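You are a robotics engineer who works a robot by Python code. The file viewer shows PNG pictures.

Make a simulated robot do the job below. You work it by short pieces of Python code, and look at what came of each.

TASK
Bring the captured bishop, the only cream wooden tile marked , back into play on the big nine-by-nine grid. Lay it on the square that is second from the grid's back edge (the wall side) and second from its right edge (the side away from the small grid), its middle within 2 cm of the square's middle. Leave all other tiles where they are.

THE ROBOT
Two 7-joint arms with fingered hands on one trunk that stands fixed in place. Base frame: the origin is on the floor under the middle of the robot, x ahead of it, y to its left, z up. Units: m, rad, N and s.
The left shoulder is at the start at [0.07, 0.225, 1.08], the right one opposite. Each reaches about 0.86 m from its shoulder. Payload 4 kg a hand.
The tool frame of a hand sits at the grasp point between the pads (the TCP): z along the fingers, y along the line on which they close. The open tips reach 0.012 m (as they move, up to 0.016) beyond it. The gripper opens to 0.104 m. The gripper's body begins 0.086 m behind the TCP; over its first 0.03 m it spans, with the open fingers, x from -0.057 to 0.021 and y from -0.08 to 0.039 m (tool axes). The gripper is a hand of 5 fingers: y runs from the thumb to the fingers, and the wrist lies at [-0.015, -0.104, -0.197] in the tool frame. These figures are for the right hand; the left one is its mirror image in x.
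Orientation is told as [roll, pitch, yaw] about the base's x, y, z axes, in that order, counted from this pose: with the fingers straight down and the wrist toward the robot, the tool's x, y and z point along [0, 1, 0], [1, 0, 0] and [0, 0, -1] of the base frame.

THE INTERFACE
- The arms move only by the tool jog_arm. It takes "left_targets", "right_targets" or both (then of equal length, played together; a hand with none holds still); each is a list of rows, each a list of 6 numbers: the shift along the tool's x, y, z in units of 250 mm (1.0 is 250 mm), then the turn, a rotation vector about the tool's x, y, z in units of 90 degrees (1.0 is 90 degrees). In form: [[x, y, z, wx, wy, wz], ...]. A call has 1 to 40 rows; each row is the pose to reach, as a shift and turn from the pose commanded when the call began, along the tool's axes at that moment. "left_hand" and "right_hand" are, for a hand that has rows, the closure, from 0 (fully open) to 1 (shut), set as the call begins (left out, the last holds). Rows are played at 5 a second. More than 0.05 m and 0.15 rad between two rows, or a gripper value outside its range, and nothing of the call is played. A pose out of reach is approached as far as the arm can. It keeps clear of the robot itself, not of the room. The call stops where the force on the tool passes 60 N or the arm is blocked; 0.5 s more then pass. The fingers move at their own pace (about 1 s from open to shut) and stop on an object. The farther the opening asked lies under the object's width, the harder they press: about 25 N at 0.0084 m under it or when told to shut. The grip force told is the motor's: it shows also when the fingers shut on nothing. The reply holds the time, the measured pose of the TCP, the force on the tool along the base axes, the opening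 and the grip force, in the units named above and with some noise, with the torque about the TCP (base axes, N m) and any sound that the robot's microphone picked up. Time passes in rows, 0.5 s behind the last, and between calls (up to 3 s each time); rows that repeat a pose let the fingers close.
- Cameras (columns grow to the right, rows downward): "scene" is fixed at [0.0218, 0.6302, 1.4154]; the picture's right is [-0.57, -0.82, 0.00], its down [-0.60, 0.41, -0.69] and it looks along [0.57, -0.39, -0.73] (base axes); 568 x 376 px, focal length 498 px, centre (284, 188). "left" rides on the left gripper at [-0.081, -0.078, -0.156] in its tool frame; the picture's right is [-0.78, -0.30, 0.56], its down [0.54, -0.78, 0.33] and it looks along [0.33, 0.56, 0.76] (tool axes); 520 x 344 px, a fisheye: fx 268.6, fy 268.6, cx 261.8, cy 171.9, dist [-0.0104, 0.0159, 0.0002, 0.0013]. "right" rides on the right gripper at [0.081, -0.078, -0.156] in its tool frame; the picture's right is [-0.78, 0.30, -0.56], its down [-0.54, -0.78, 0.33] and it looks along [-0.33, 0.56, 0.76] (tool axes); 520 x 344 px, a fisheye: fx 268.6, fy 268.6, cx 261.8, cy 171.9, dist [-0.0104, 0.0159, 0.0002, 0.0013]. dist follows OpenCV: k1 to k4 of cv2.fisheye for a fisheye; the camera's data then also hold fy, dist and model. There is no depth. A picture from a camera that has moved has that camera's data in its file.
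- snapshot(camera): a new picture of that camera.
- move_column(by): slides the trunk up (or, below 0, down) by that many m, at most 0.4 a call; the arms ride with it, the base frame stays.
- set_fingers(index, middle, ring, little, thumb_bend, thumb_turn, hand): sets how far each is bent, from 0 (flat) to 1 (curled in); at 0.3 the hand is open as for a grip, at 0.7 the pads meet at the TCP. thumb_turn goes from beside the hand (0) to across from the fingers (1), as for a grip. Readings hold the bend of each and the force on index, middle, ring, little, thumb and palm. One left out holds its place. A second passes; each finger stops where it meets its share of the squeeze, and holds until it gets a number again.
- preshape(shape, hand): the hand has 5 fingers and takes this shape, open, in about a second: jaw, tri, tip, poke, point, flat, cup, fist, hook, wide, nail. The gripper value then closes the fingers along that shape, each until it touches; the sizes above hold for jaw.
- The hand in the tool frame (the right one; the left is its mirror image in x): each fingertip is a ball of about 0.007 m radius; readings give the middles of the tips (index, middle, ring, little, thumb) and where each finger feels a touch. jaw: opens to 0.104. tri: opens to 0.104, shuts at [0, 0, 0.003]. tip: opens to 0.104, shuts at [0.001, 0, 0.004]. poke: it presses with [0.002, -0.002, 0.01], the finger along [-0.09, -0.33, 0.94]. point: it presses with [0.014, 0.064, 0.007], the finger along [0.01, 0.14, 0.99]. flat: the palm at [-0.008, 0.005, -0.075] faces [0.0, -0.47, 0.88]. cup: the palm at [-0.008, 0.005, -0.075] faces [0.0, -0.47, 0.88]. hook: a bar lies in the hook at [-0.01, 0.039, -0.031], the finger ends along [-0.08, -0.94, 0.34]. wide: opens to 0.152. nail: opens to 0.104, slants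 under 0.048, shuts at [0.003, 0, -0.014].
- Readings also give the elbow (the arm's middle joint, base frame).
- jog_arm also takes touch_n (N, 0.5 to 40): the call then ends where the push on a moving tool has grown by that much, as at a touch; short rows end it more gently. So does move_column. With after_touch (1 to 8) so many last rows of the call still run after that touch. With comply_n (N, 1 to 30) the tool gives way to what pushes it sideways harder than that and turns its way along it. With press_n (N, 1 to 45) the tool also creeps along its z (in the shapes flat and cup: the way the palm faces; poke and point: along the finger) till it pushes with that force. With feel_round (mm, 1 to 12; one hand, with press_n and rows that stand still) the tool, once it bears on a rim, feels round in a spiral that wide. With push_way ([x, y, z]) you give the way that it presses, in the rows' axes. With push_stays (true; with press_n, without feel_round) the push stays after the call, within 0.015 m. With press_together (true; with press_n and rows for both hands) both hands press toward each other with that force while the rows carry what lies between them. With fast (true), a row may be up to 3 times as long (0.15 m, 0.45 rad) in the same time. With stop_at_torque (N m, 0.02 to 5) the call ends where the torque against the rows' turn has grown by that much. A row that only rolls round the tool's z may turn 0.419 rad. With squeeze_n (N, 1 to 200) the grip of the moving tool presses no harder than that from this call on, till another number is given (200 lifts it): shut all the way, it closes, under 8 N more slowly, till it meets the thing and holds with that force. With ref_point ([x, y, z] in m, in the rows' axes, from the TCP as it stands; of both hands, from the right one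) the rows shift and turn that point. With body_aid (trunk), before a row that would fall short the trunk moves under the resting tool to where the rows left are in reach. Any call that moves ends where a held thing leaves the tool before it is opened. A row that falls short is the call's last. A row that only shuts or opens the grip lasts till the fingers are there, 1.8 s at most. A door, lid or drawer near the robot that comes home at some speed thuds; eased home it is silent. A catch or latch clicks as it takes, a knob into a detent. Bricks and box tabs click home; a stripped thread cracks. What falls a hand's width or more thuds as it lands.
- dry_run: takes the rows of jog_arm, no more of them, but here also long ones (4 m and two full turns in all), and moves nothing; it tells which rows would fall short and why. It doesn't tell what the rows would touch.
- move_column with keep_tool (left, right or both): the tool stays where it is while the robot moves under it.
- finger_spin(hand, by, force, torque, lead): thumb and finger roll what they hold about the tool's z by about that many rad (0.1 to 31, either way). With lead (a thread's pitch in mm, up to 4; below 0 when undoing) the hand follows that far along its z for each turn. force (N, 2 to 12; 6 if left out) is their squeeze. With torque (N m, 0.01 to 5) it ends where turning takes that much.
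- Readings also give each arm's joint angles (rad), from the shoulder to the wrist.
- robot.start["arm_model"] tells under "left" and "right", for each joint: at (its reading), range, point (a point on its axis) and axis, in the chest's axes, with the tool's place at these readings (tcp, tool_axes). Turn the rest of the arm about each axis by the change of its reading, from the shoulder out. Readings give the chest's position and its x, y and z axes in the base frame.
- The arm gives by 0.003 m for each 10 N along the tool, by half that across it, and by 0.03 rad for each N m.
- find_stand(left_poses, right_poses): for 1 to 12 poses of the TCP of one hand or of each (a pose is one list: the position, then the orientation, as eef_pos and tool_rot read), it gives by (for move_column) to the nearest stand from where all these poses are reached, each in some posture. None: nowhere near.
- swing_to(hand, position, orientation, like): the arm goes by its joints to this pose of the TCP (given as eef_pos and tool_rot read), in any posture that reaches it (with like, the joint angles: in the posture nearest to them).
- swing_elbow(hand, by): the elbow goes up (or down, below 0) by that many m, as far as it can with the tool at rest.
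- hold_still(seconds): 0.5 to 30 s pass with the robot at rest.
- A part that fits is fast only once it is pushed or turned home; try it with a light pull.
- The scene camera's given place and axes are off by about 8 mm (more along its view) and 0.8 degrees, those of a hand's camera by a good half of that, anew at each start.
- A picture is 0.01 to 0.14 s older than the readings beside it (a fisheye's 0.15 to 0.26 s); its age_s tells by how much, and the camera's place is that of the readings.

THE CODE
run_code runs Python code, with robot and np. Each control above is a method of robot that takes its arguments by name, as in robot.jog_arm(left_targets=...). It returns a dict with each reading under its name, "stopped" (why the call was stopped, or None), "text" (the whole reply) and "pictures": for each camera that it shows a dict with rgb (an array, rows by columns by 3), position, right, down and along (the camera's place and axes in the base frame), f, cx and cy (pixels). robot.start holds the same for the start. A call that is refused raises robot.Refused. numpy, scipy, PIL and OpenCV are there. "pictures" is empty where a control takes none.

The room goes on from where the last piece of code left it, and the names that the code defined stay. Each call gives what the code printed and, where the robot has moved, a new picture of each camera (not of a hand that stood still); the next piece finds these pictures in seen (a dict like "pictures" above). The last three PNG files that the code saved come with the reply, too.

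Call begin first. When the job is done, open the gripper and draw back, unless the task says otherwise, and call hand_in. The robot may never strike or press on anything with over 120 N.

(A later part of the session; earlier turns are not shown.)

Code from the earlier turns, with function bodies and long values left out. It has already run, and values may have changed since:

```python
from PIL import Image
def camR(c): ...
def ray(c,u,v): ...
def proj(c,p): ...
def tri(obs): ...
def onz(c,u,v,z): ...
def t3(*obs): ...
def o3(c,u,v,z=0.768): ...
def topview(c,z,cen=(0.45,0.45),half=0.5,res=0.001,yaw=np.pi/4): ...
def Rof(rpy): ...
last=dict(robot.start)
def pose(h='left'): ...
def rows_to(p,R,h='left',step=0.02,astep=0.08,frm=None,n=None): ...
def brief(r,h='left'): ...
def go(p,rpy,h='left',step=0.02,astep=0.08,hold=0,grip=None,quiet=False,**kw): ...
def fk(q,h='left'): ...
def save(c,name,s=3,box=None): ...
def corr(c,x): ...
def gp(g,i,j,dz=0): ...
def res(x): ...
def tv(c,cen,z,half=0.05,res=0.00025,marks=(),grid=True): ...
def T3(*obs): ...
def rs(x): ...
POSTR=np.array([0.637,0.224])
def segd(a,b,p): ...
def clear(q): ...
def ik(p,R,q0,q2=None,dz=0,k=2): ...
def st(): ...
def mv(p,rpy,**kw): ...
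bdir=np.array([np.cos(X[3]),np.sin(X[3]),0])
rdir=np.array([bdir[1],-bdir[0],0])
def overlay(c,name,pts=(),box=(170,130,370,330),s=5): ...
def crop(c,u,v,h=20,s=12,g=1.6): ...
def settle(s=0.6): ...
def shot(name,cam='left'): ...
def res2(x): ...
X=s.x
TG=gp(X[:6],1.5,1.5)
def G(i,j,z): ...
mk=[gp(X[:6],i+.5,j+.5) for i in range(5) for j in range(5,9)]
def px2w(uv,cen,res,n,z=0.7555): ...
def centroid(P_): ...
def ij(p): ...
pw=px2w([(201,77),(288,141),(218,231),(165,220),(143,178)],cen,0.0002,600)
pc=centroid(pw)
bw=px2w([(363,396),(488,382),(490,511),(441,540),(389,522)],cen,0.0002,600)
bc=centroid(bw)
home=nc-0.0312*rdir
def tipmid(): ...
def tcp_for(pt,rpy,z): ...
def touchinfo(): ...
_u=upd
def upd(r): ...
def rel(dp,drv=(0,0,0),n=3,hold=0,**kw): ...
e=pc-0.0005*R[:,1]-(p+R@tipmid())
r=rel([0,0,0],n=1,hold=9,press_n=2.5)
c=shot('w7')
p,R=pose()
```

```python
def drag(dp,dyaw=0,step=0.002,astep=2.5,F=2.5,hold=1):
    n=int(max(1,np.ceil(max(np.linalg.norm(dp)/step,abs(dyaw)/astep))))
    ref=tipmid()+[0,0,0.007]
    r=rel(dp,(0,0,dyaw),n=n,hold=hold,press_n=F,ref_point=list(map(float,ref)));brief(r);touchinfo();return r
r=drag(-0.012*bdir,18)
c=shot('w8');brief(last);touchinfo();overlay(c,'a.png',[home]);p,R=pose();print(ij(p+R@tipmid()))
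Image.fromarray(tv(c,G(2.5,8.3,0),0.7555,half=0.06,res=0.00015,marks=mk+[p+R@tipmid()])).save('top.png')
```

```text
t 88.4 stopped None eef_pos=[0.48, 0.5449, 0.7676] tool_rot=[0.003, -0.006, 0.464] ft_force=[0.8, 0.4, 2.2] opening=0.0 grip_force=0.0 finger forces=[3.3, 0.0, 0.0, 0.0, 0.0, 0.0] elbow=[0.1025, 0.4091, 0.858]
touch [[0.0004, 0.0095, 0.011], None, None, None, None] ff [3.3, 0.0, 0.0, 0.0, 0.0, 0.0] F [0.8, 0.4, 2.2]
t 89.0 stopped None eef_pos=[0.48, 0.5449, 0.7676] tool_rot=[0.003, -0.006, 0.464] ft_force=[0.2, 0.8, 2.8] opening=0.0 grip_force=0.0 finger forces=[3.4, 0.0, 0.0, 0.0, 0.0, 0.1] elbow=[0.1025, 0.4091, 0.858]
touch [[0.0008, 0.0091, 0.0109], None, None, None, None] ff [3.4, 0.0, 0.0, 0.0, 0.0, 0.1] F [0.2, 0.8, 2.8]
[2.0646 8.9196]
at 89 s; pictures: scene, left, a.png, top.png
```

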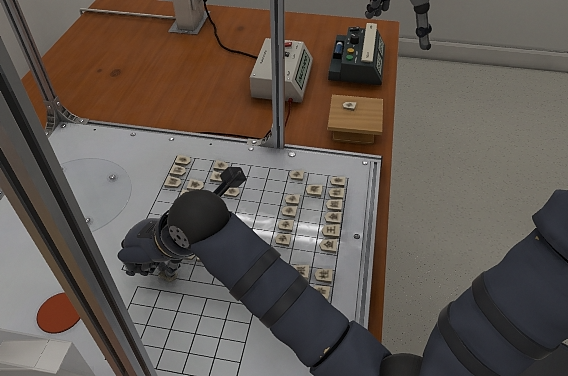

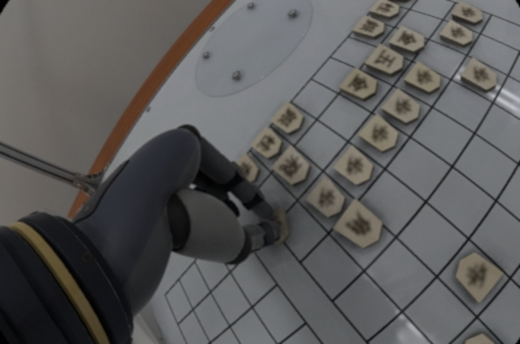

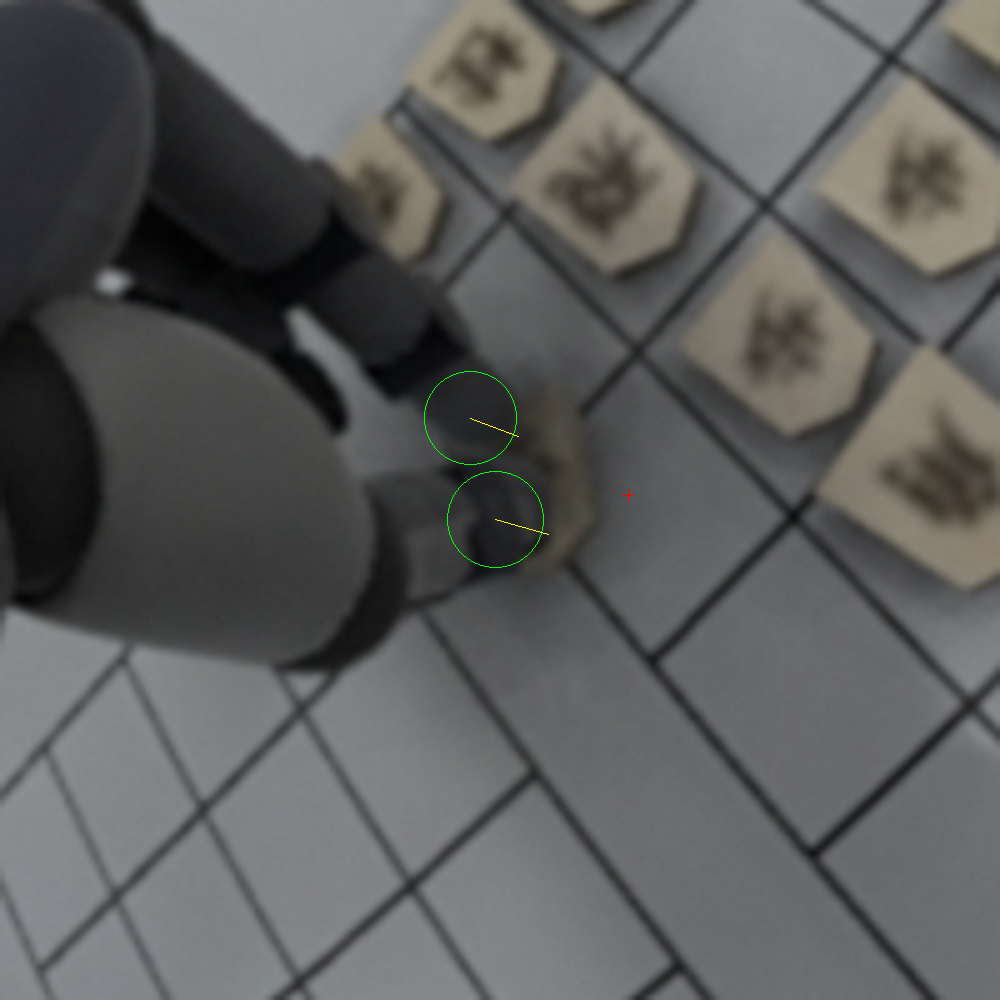

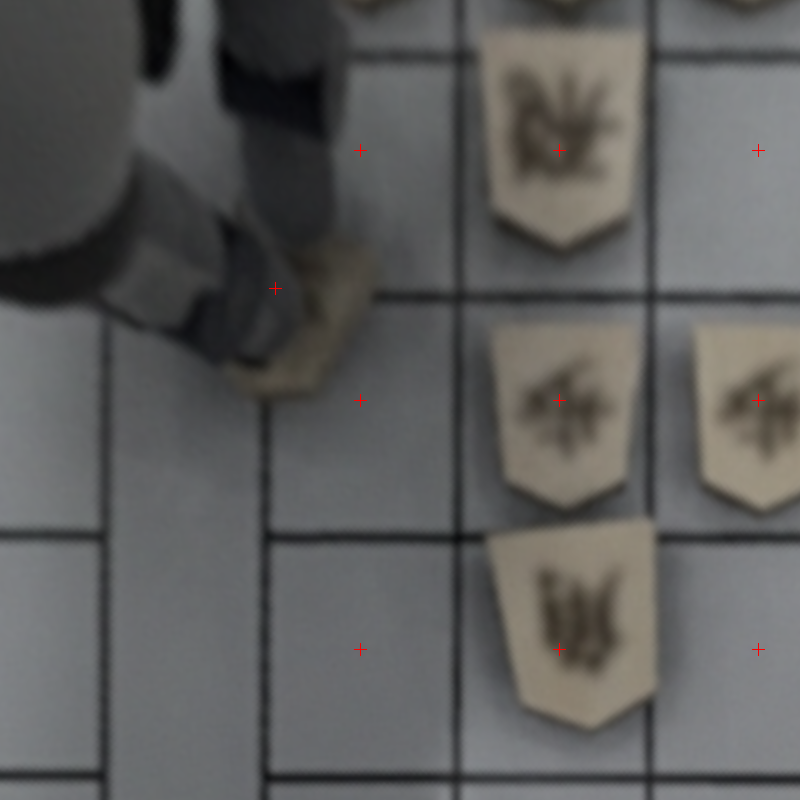

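```python
def tilt(deg,F=3.5):
    p,R=pose();ref=tipmid()+[0,0,0.007]
    r=rel([0,0,0],R[:,0]*deg,n=2,hold=3,press_n=F,ref_point=list(map(float,ref)));brief(r);touchinfo()
tilt(-1.3)
r=drag(-0.008*bdir,12,F=3.5)
c=shot('w9');touchinfo();p,R=pose();print(ij(p+R@tipmid()))
Image.fromarray(tv(c,G(2.5,8.3,0),0.7555,half=0.06,res=0.00015,marks=mk+[p+R@tipmid()])).save('top.png')
```

```text
t 90.5 stopped None eef_pos=[0.4807, 0.544, 0.7678] tool_rot=[0.003, -0.022, 0.464] ft_force=[0.3, -0.6, 2.7] opening=0.0034 grip_force=0.1 finger forces=[3.0, 0.0, 0.1, 0.1, 0.0, 0.0] elbow=[0.0997, 0.4084, 0.8558]
touch [[0.0002, 0.0072, 0.0104], None, None, None, None] ff [3.0, 0.0, 0.1, 0.1, 0.0, 0.0] F [0.3, -0.6, 2.7]
t 92.2 stopped None eef_pos=[0.4745, 0.5391, 0.7678] tool_rot=[-0.001, -0.025, 0.672] ft_force=[0.7, 1.0, 3.6] opening=0.0013 grip_force=0.0 finger forces=[3.8, 0.0, 0.0, 0.0, 1.0, 0.0] elbow=[0.1076, 0.3878, 0.8436]
touch [[0.0002, 0.008, 0.0114], None, None, None, [-0.0031, -0.0123, 0.0117]] ff [3.8, 0.0, 0.0, 0.0, 1.0, 0.0] F [0.7, 1.0, 3.6]
touch [[-0.0004, 0.0084, 0.0112], None, None, None, [-0.0031, -0.0126, 0.0121]] ff [2.6, 0.1, 0.0, 0.0, 1.9, 0.1] F [-0.2, 0.2, 4.4]
[2.2599 8.9084]
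at 93 s; pictures: scene, left, top.png
```

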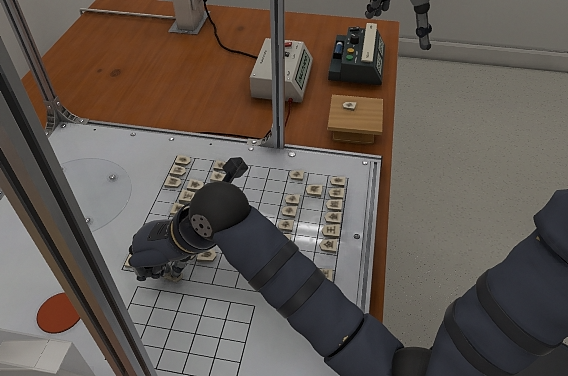

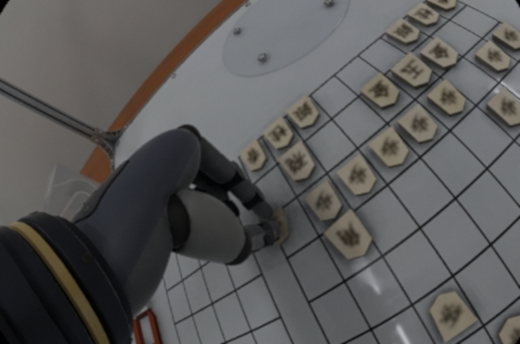

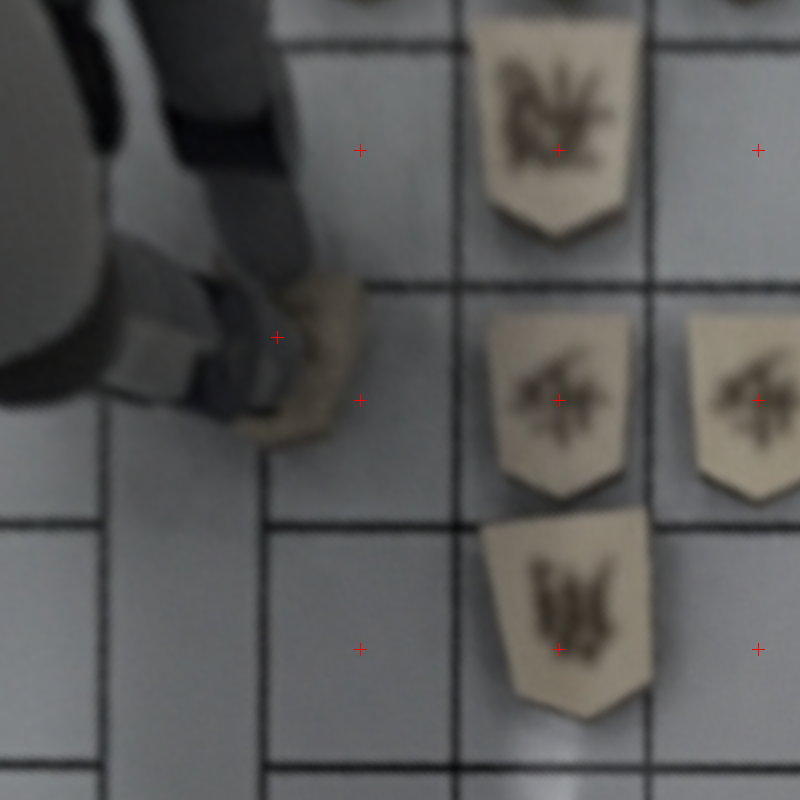

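```python
r=drag(-0.007*bdir+0.003*rdir,9,F=3.5)
r=drag(0.007*rdir,0,F=3.5,step=0.0015)
c=shot('w10');touchinfo();p,R=pose();print(ij(p+R@tipmid()))
Image.fromarray(tv(c,G(2.5,8.3,0),0.7555,half=0.06,res=0.00015,marks=mk+[p+R@tipmid()])).save('top.png')
```

```text
t 94.1 stopped None eef_pos=[0.4706, 0.5303, 0.7675] tool_rot=[0.003, -0.022, 0.83] ft_force=[0.3, 0.0, 2.4] opening=0.0019 grip_force=0.0 finger forces=[2.5, 0.0, 0.1, 0.1, 1.1, 0.0] elbow=[0.1177, 0.37, 0.8377]
touch [[0.0003, 0.0098, 0.0111], None, None, None, [-0.0029, -0.0122, 0.0127]] ff [2.5, 0.0, 0.1, 0.1, 1.1, 0.0] F [0.3, 0.0, 2.4]
t 95.7 stopped None eef_pos=[0.4757, 0.5267, 0.7673] tool_rot=[0.001, -0.023, 0.831] ft_force=[-1.2, 0.1, 2.6] opening=0.0022 grip_force=0.1 finger forces=[3.2, 0.0, 0.0, 0.0, 0.1, 0.1] elbow=[0.1196, 0.3705, 0.8364]
touch [[-0.0013, 0.0089, 0.0114], None, None, None, None] ff [3.2, 0.0, 0.0, 0.0, 0.1, 0.1] F [-1.2, 0.1, 2.6]
touch [[0.0, 0.0089, 0.0113], None, None, None, [-0.0023, -0.0125, 0.0124]] ff [2.8, 0.0, 0.0, 0.0, 0.7, 0.0] F [-1.1, 0.3, 3.1]
[2.458  8.5818]
at 96 s; pictures: scene, left, top.png
```

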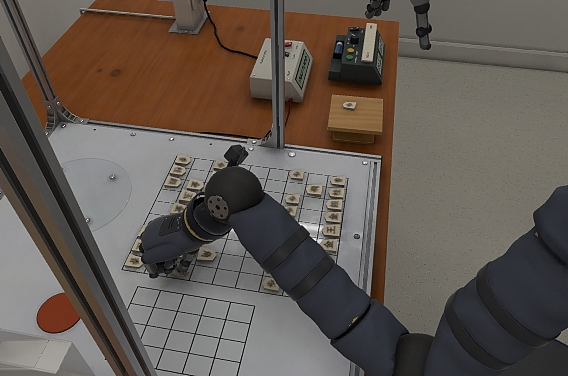

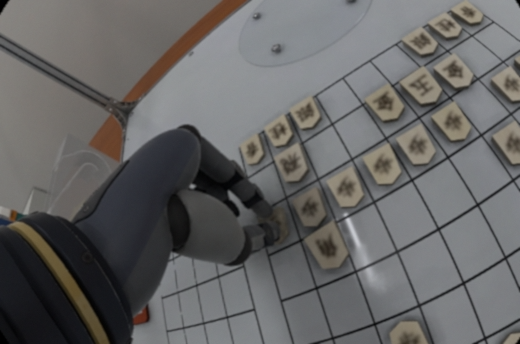

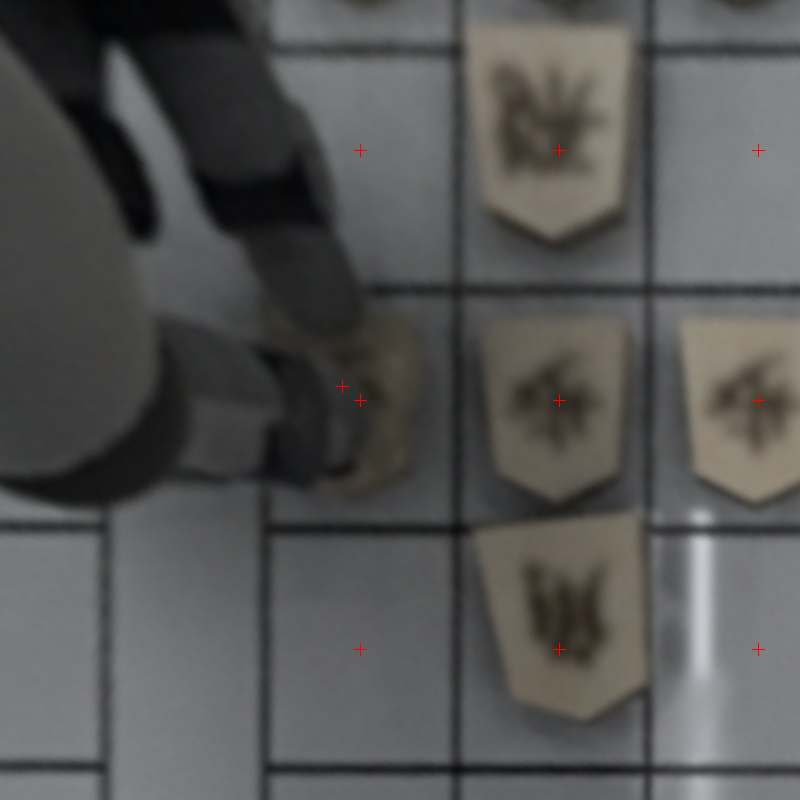

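```python
r=rel([0,0,0.006],n=3);r=rel([0,0,0.02],n=3);settle();brief(last)
r=upd(robot.jog_arm(left_targets=[[0]*6]*4,left_hand=1.0))
r=mv([0.485,0.50,0.81],[0,0,10],step=0.015);st()
c=shot('w11');print(last['left_fingertips'])
r=mv([0.50,0.50,0.81],[0,0,-20],step=0.015);st()
c2=shot('w12')
Image.fromarray(np.hstack([tv(k,G(2.5,8.0,0),0.7555,half=0.06,res=0.0002,marks=mk) for k in(c,c2)])).save('top.png')
print('screw',ij(T3(('v0',1078,68),('v3',1136,224),('v4',964,365))[0]),'post',ij([*POSTR,0]))
```

```text
t 98.7 stopped None eef_pos=[0.4768, 0.5251, 0.791] tool_rot=[0.004, -0.019, 0.831] ft_force=[-0.3, 0.3, 0.3] opening=0.0019 grip_force=0.1 finger forces=[0.0, 0.0, 0.1, 0.1, 0.0, 0.0] elbow=[0.1293, 0.376, 0.8436]
t 102.5 stopped None eef_pos=[0.4839, 0.5, 0.8112] tool_rot=[-0.002, -0.006, 0.172] ft_force=[-0.3, -0.3, -0.2] opening=0.0001 grip_force=4.7 finger forces=[0.0, 0.1, 0.0, 0.1, 0.0, 0.0] elbow=[0.1086, 0.4222, 0.8669]
q [ 0.084  0.607  0.438  1.808  0.628 -1.445 -0.056] clear 0.183 chest [0.0002, 0.0003, 1.1305] tips [-0.0012, 0.0046, 0.0037] [-0.0001, -0.0059, 0.0019]
[[-0.0012, 0.0046, 0.0037], [0.0083, -0.0029, -0.0575], [0.0258, -0.0051, -0.0637], [0.0373, -0.0059, -0.0692], [-0.0001, -0.0059, 0.0019]]
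t 104.9 stopped None eef_pos=[0.5001, 0.5003, 0.8085] tool_rot=[0.004, 0.002, -0.351] ft_force=[-0.6, 0.5, -0.1] opening=0.0001 grip_force=5.3 finger forces=[0.1, 0.1, 0.0, 0.1, 0.0, 0.0] elbow=[0.1344, 0.4509, 0.8984]
q [ 0.183  0.737  0.361  1.557  1.019 -1.445 -0.597] clear 0.148 chest [0.0003, 0.0004, 1.1305] tips [-0.0012, 0.0046, 0.0037] [-0.0001, -0.0059, 0.0019]
screw [ 3.7063 -1.5083] post [ 5.1118 -2.3808]
at 105 s; pictures: scene, left, top.png
```

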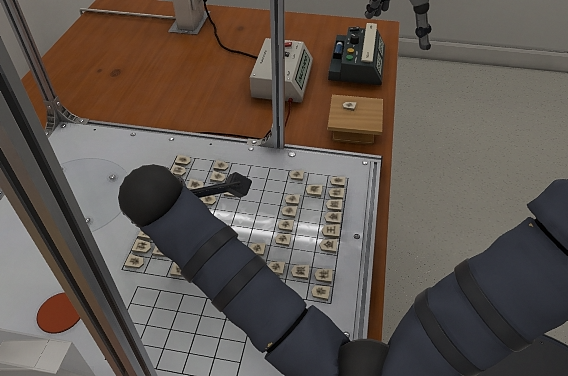

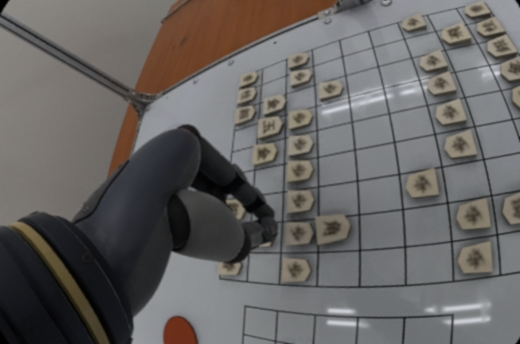

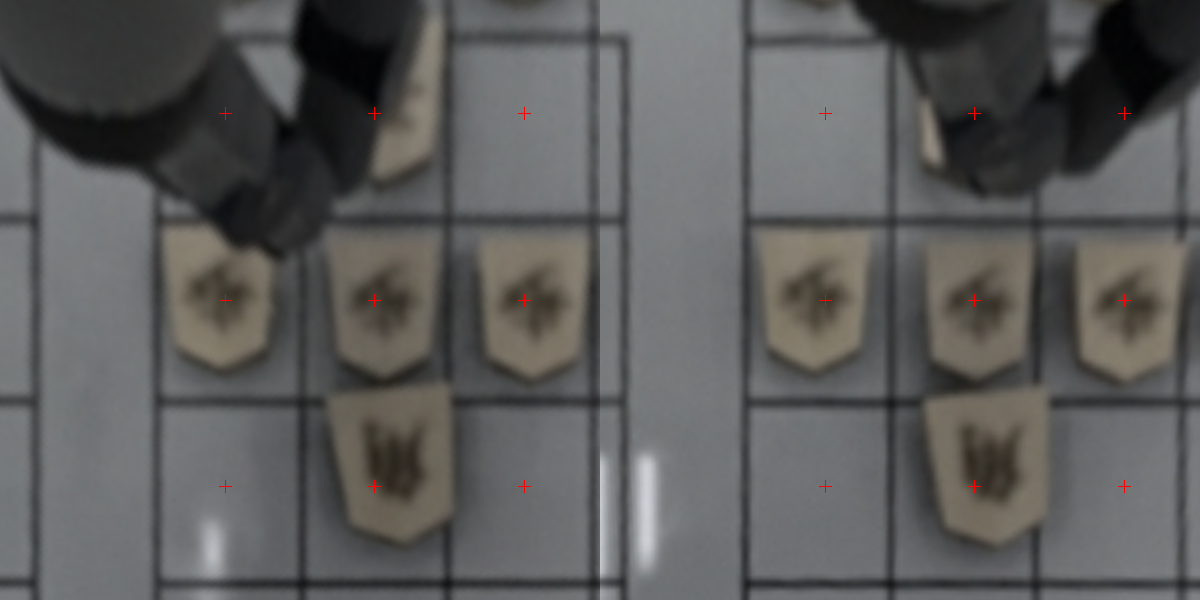

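```python
def cmid(): return tipmid()+np.array([-0.0012,-0.0015,0.007])
def cpos():
    p,R=pose();return p+R@cmid()
RP=[0,-2.5,-20]
def tcp_c(pt,rpy,z):
    p=np.array(pt)-Rof(np.radians(rpy))@cmid();p[2]=z;return p
r=mv(tcp_c(bc-0.001*bdir,RP,0.78),RP,step=0.01);settle();st()
r=mv(tcp_c(bc-0.001*bdir,RP,0.772),RP,step=0.003)
c=shot('w13');brief(last);print(cpos()-bc);overlay(c,'a.png',list(bw)+[bc])
Image.fromarray(tv(c,bc,0.756,half=0.04,res=0.0001,marks=[bc,cpos()])).save('top.png')
```

```text
t 106.8 stopped None eef_pos=[0.4763, 0.4791, 0.7797] tool_rot=[0.0, -0.049, -0.347] ft_force=[0.3, -0.6, -0.3] opening=0.0001 grip_force=4.8 finger forces=[0.0, 0.0, 0.0, 0.0, 0.0, 0.0] elbow=[0.0953, 0.4316, 0.8752]
q [ 0.031  0.656  0.436  1.665  1.021 -1.37  -0.613] clear 0.156 chest [0.0002, 0.0003, 1.1305] tips [-0.0012, 0.0046, 0.0037] [-0.0001, -0.0059, 0.0019]
t 108.5 stopped None eef_pos=[0.48, 0.4785, 0.7711] tool_rot=[-0.008, -0.038, -0.349] ft_force=[-0.3, 1.5, -0.2] opening=0.0001 grip_force=4.6 finger forces=[0.0, 0.0, 0.1, 0.0, 0.1, 0.0] elbow=[0.1034, 0.4318, 0.8769]
t 109.1 stopped None eef_pos=[0.4799, 0.4783, 0.7713] tool_rot=[-0.006, -0.038, -0.348] ft_force=[-0.3, -0.1, 0.8] opening=0.0001 grip_force=4.4 finger forces=[0.0, 0.1, 0.0, 0.0, 0.0, 0.0] elbow=[0.1034, 0.4318, 0.8769]
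[-0.0001 -0.0012  0.0059]
at 109 s; pictures: scene, left, a.png, top.png
```

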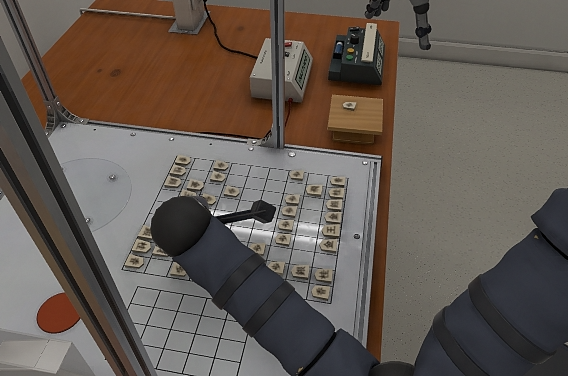

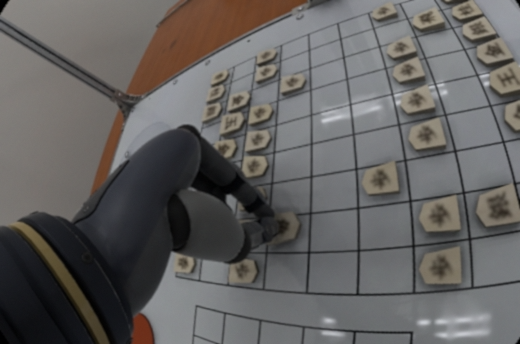

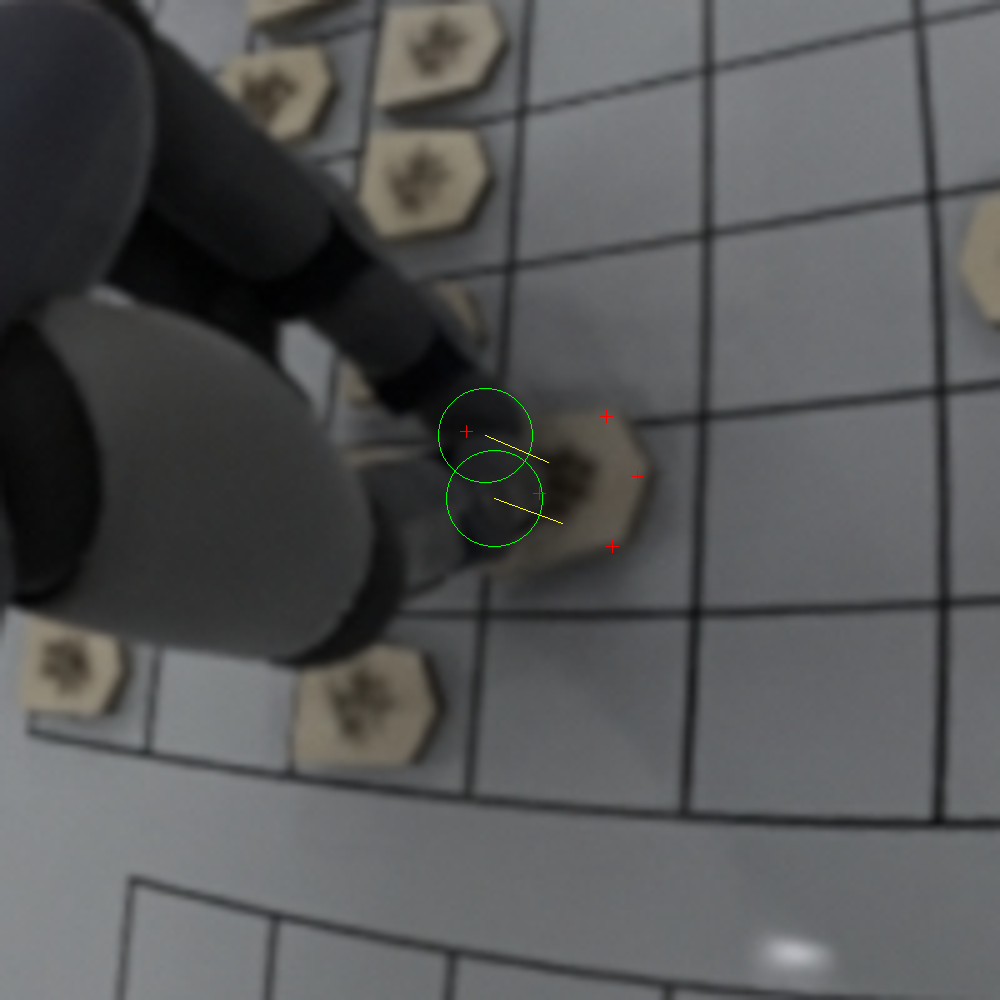

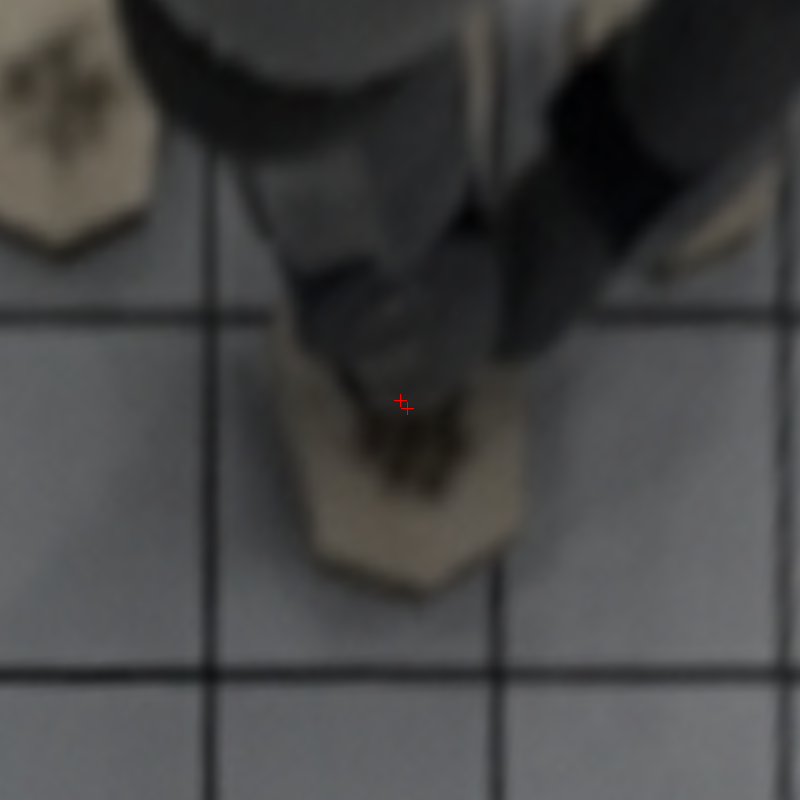

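```python
r=rel([0,0,-0.003],n=3);r=rel([0,0,0],n=1,hold=7,press_n=3);brief(r);touchinfo()
settle();touchinfo();print(cpos()-bc,last['left_fingertips'])
def look(name,half=0.06):
    c=shot(name);touchinfo();cp=cpos();print('contact ij',ij(cp),'rot',np.degrees(last['left_tool_rot']))
    ms=[gp(X[:6],i+.5,j+.5) for i in range(9) for j in range(9)]
    Image.fromarray(tv(c,cp,0.756,half=half,res=half/400,marks=[cp,TG])).save('top.png');return c
if max(last['left_finger forces'])>0.8:
    r=drag(-0.015*bdir,0,F=3.5)
c=look('w14')
```

```text
t 111.7 stopped None eef_pos=[0.4811, 0.4783, 0.7678] tool_rot=[-0.005, -0.04, -0.349] ft_force=[0.0, 0.3, 3.0] opening=0.0001 grip_force=5.0 finger forces=[0.0, 0.0, 0.0, 0.0, 0.1, 0.0] elbow=[0.0993, 0.4312, 0.8755]
touch None ff [0.0, 0.0, 0.0, 0.0, 0.1, 0.0] F [0.0, 0.3, 3.0]
touch None ff [0.0, 0.0, 0.1, 0.0, 0.0, 0.0] F [-0.3, -0.6, 2.9]
[ 0.0012 -0.0011  0.0024] [[-0.0012, 0.0046, 0.0037], [0.0083, -0.0029, -0.0575], [0.0258, -0.0051, -0.0637], [0.0373, -0.0059, -0.0692], [-0.0001, -0.0059, 0.0019]]
touch None ff [0.0, 0.0, 0.1, 0.0, 0.0, 0.0] F [0.5, -0.1, 2.9]
contact ij [3.3456 7.3504] rot [ -0.2865  -2.2345 -19.8816]
at 113 s; pictures: scene, top.png
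```

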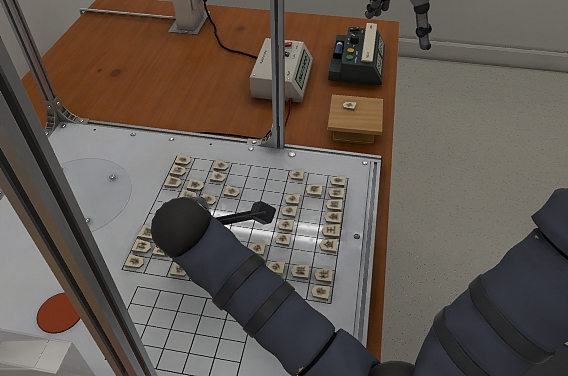

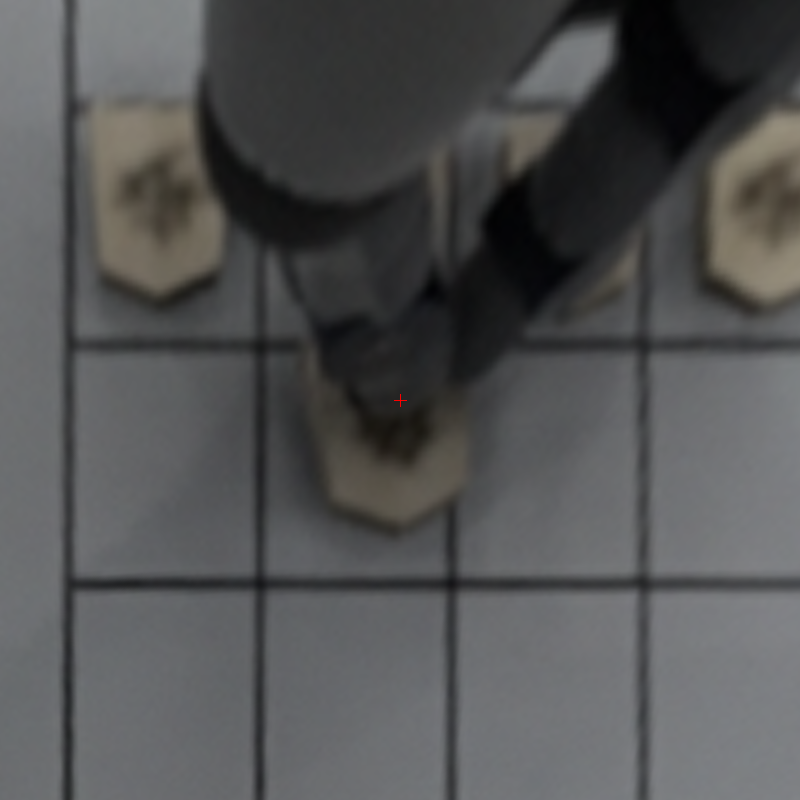

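```python
r=drag(-0.012*bdir,0,F=3.5)
c=look('w15')
```

```text
t 114.8 stopped None eef_pos=[0.4722, 0.4705, 0.7674] tool_rot=[-0.005, -0.041, -0.349] ft_force=[0.2, -1.3, 2.3] opening=0.0001 grip_force=5.1 finger forces=[0.0, 0.0, 0.0, 0.1, 0.1, 0.0] elbow=[0.089, 0.4268, 0.8712]
touch None ff [0.0, 0.0, 0.0, 0.1, 0.1, 0.0] F [0.2, -1.3, 2.3]
touch None ff [0.0, 0.0, 0.1, 0.1, 0.0, 0.0] F [0.0, -0.6, 3.3]
contact ij [3.6669 7.3768] rot [ -0.2865  -2.3491 -19.9962]
at 115 s; pictures: scene, left, top.png
```

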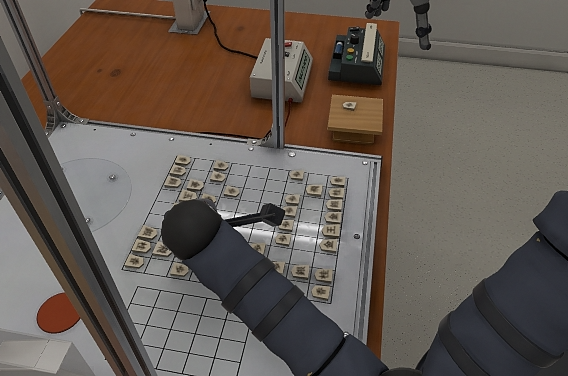

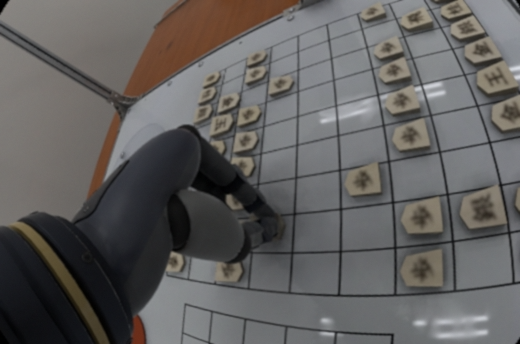

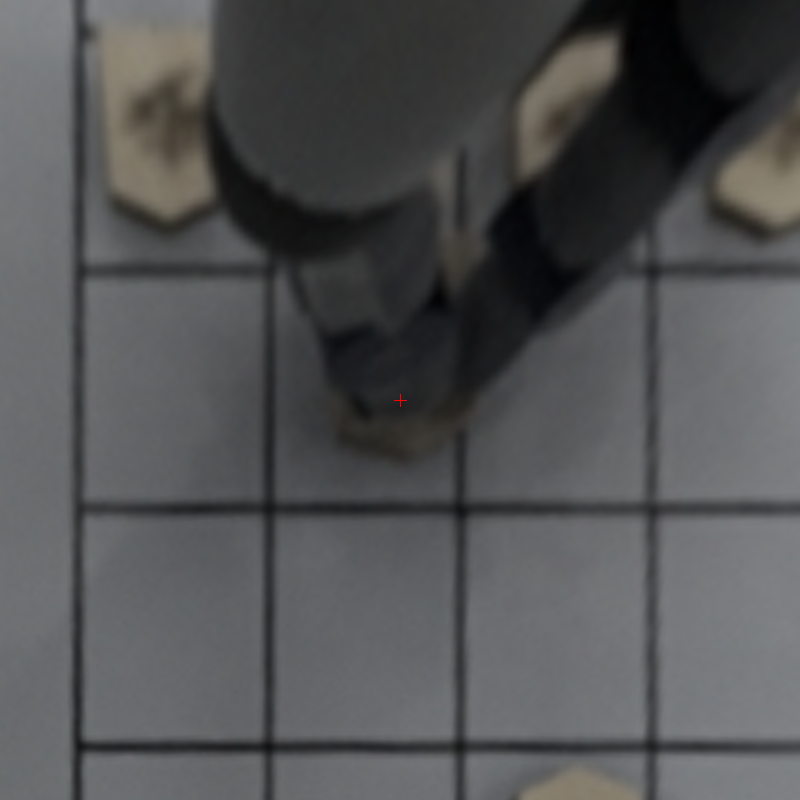

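```python
r=rel([0,0,0.006],n=3);r=rel([0,0,0.03],n=4);settle();brief(last)
r=upd(robot.preshape(shape='jaw',hand='left'));print(r['left_fingertips'])
r=upd(robot.set_fingers(index=0.35,middle=0.35,ring=0.95,little=0.95,thumb_bend=0.05,hand='left'));settle(1.0);print(last['left_fingertips'],last['left_bend'])
c=shot('x1');print(last['left_fingertips'],last['left_bend']);save(c,'a.png',2)
Image.fromarray(tv(c,bc,0.756,half=0.06,res=0.00015,marks=[bc])).save('top.png')
```

```text
t 118.0 stopped None eef_pos=[0.4746, 0.469, 0.8029] tool_rot=[-0.005, -0.04, -0.348] ft_force=[-0.8, -0.5, -0.4] opening=0.0001 grip_force=4.6 finger forces=[0.0, 0.1, 0.0, 0.1, 0.1, 0.0] elbow=[0.0986, 0.4391, 0.8813]
[[-0.0056, 0.0572, 0.0029], [0.011, 0.0495, 0.0052], [0.0271, 0.0531, 0.0005], [0.0443, 0.0447, -0.0127], [-0.0003, -0.0557, 0.0028]]
[[-0.0056, 0.0572, 0.0029], [0.0109, 0.0527, 0.0042], [0.0309, 0.0313, 0.0023], [0.048, 0.0279, -0.0097], [-0.0041, -0.076, -0.0062]] [0.31, 0.35, 0.5, 0.54, 0.0, 0.98]
[[-0.0056, 0.0572, 0.0029], [0.0109, 0.0527, 0.0042], [0.0298, 0.0241, 0.0016], [0.0466, 0.0219, -0.0098], [-0.0001, -0.0748, -0.0059]] [0.31, 0.35, 0.57, 0.59, 0.0, 1.0]
at 122 s; pictures: scene, left, a.png, top.png
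```

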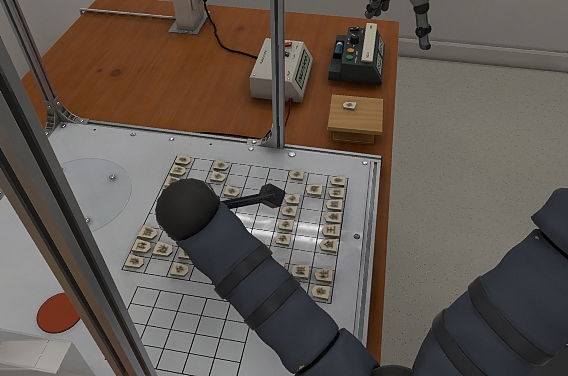

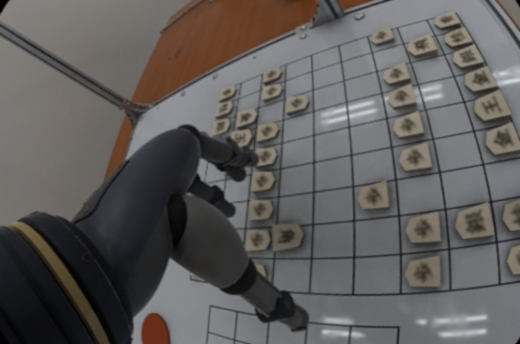

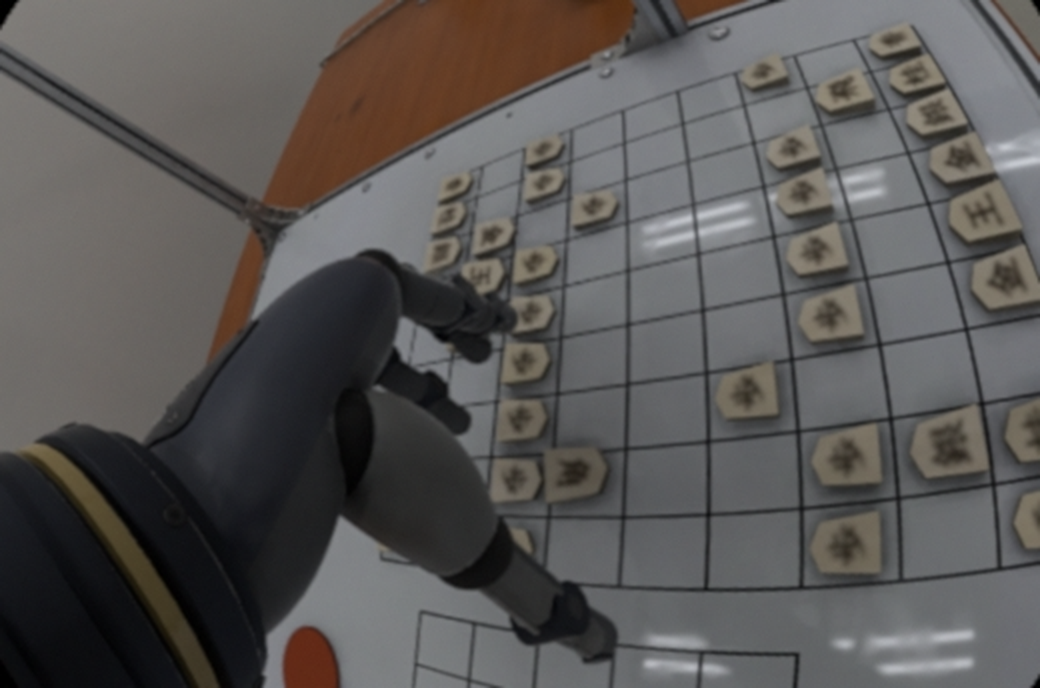

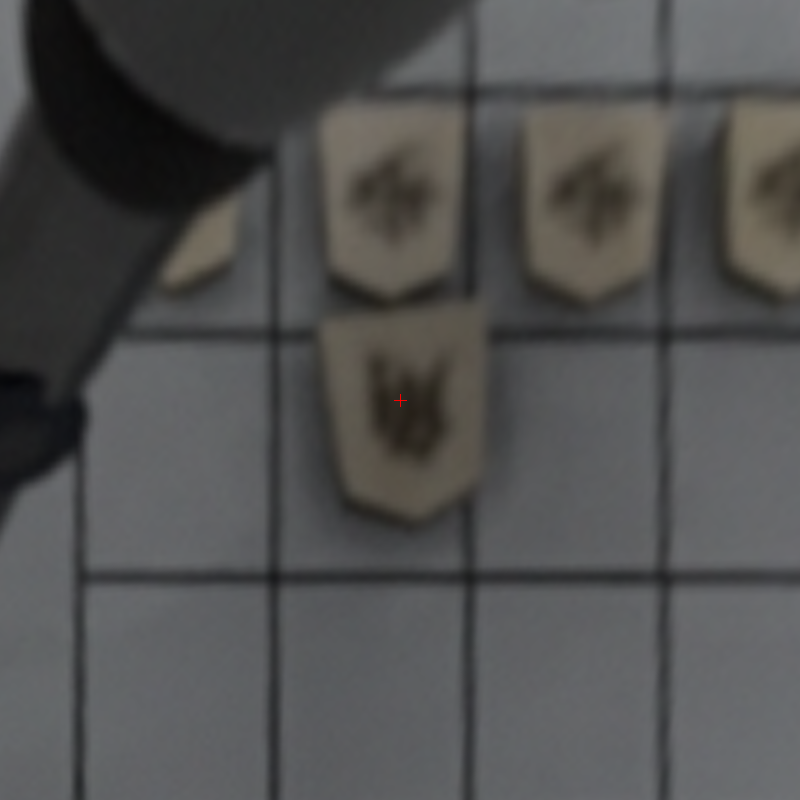

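```python
r=upd(robot.jog_arm(left_targets=[[0]*6],squeeze_n=25))
r=upd(robot.set_fingers(index=0.38,middle=0.38,ring=0.95,little=0.95,thumb_bend=0.0,hand='left'));settle(2.0);print(last['left_fingertips'],last['left_bend'])
c=shot('x2');print(last['left_fingertips'],last['left_bend']);save(c,'a.png',5,box=(170,110,330,260))
```

```text
[[-0.0069, 0.0603, 0.0018], [0.0112, 0.0487, 0.0038], [0.0238, -0.0154, -0.0534], [0.0345, -0.0155, -0.0567], [0.0016, -0.0768, -0.0059]] [0.29, 0.38, 0.95, 0.94, 0.04, 0.97]
[[-0.0069, 0.0603, 0.0018], [0.0112, 0.0487, 0.0038], [0.0238, -0.0154, -0.0534], [0.0334, -0.0145, -0.0589], [0.0016, -0.0768, -0.0059]] [0.29, 0.38, 0.95, 0.95, 0.04, 0.97]
at 126 s; pictures: scene, left, a.png
```

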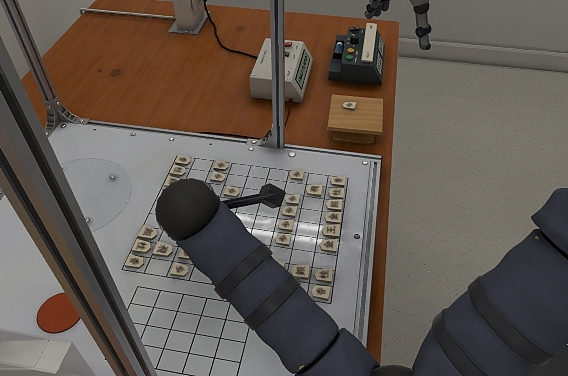

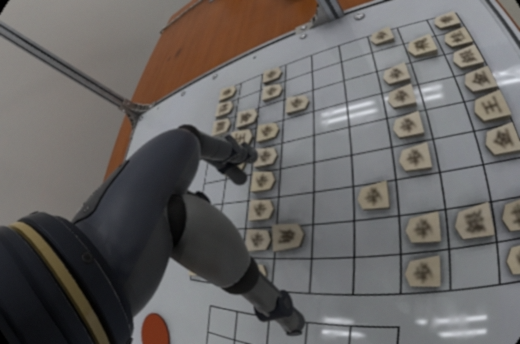

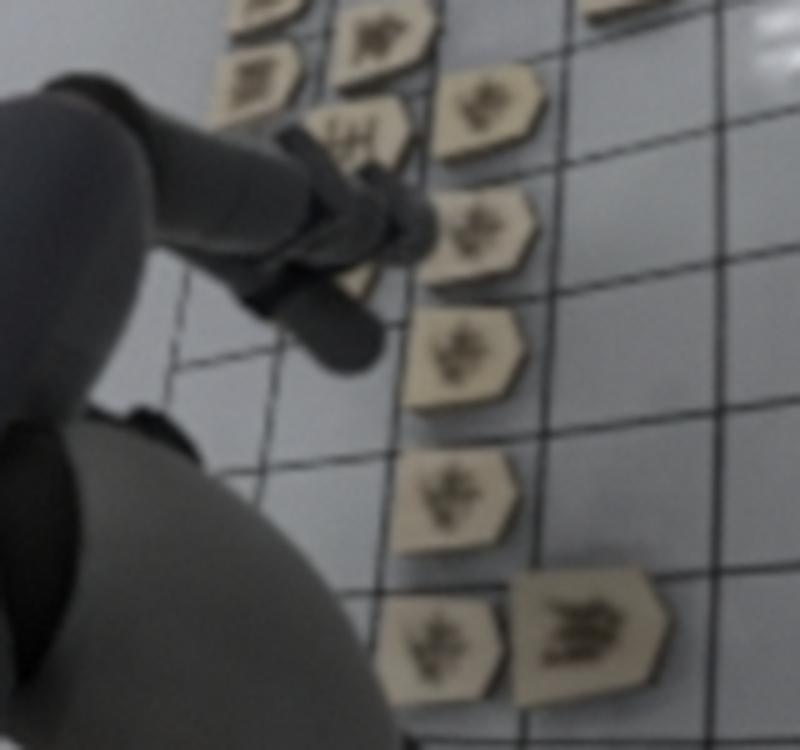

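```python
r=upd(robot.set_fingers(index=0.38,hand='left'));settle(1.5);print(last['left_fingertips'],last['left_bend'])
c=shot('x3');print(last['left_fingertips'],last['left_bend']);save(c,'a.png',5,box=(170,110,330,260))
```

```text
[[-0.0069, 0.0603, 0.0018], [0.0112, 0.0487, 0.0038], [0.0238, -0.0154, -0.0534], [0.0334, -0.0145, -0.0589], [0.0016, -0.0768, -0.0059]] [0.29, 0.38, 0.95, 0.95, 0.04, 0.97]
[[-0.0069, 0.0603, 0.0018], [0.0112, 0.0487, 0.0038], [0.0238, -0.0154, -0.0534], [0.0334, -0.0145, -0.0589], [0.0016, -0.0768, -0.0059]] [0.29, 0.38, 0.95, 0.95, 0.04, 0.97]
at 129 s; pictures: scene, a.png
```

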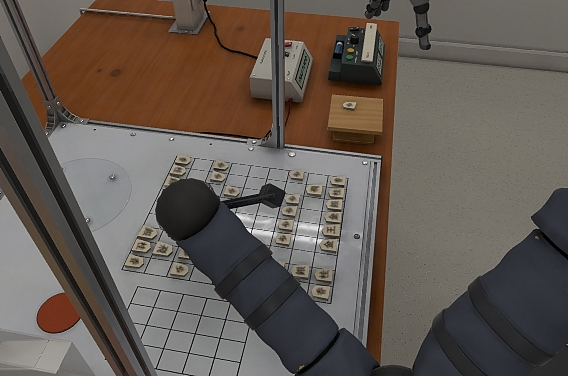

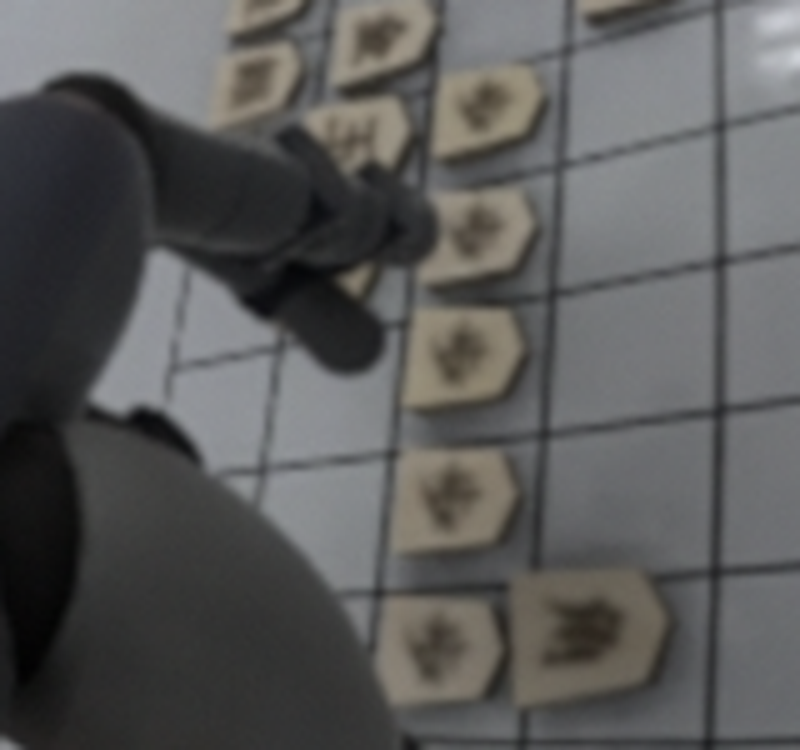

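```python
r=upd(robot.set_fingers(index=0.42,middle=0.42,ring=0.95,little=0.95,thumb_bend=0.15,thumb_turn=0.6,hand='left'));print(r['text'][:900]);settle(1.5)
c=shot('x4');print(last['left_fingertips'],last['left_bend']);save(c,'a.png',2)
```

```text
time: 130.7
left_eef_pos: [0.4736, 0.4692, 0.8024]
left_tool_rot: [-0.005, -0.038, -0.346]
left_ft_force: [0.2, 0.0, -0.1]
left_mean force: [-0.09, -0.38, 0.14]
left_moment: [0.01, 0.0, 0.0]
left_opening: 0.1067
left_grip_force: 0.0
left_shape: fingers
left_bend: [0.42, 0.42, 0.95, 0.95, 0.23, 0.71]
left_finger forces: [0.1, 0.0, 0.1, 0.0, 0.0, 0.0]
left_fingertips: [[-0.0059, 0.044, 0.0037], [0.0108, 0.0441, 0.0033], [0.0238, -0.0154, -0.0534], [0.0334, -0.0145, -0.0589], [-0.0423, -0.0709, -0.0099]]
left_joint angles: [0.037, 0.681, 0.436, 1.731, 1.028, -1.422, -0.539]
left_elbow: [0.0986, 0.4391, 0.8813]
right_eef_pos: [0.5012, 0.0912, 1.0254]
right_tool_rot: [-0.001, 0.0, -0.002]
right_ft_force: [0.3, -0.3, 0.0]
right_mean force: [-0.16, 0.06, 0.12]
right_moment: [0.04, -0.03, -0.01]
right_opening: 0.1035
right_grip_force: 0.0
right_shape: jaw
right_bend: [0.3, 0.3, 0.3, 0.3, 0.3, 0.
[[-0.0059, 0.044, 0.0037], [0.0108, 0.0441, 0.0033], [0.0238, -0.0154, -0.0534], [0.0334, -0.0145, -0.0589], [-0.0585, -0.0693, -0.0185]] [0.42, 0.42, 0.95, 0.95, 0.19, 0.58]
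at 133 s; pictures: scene, left, a.png
```

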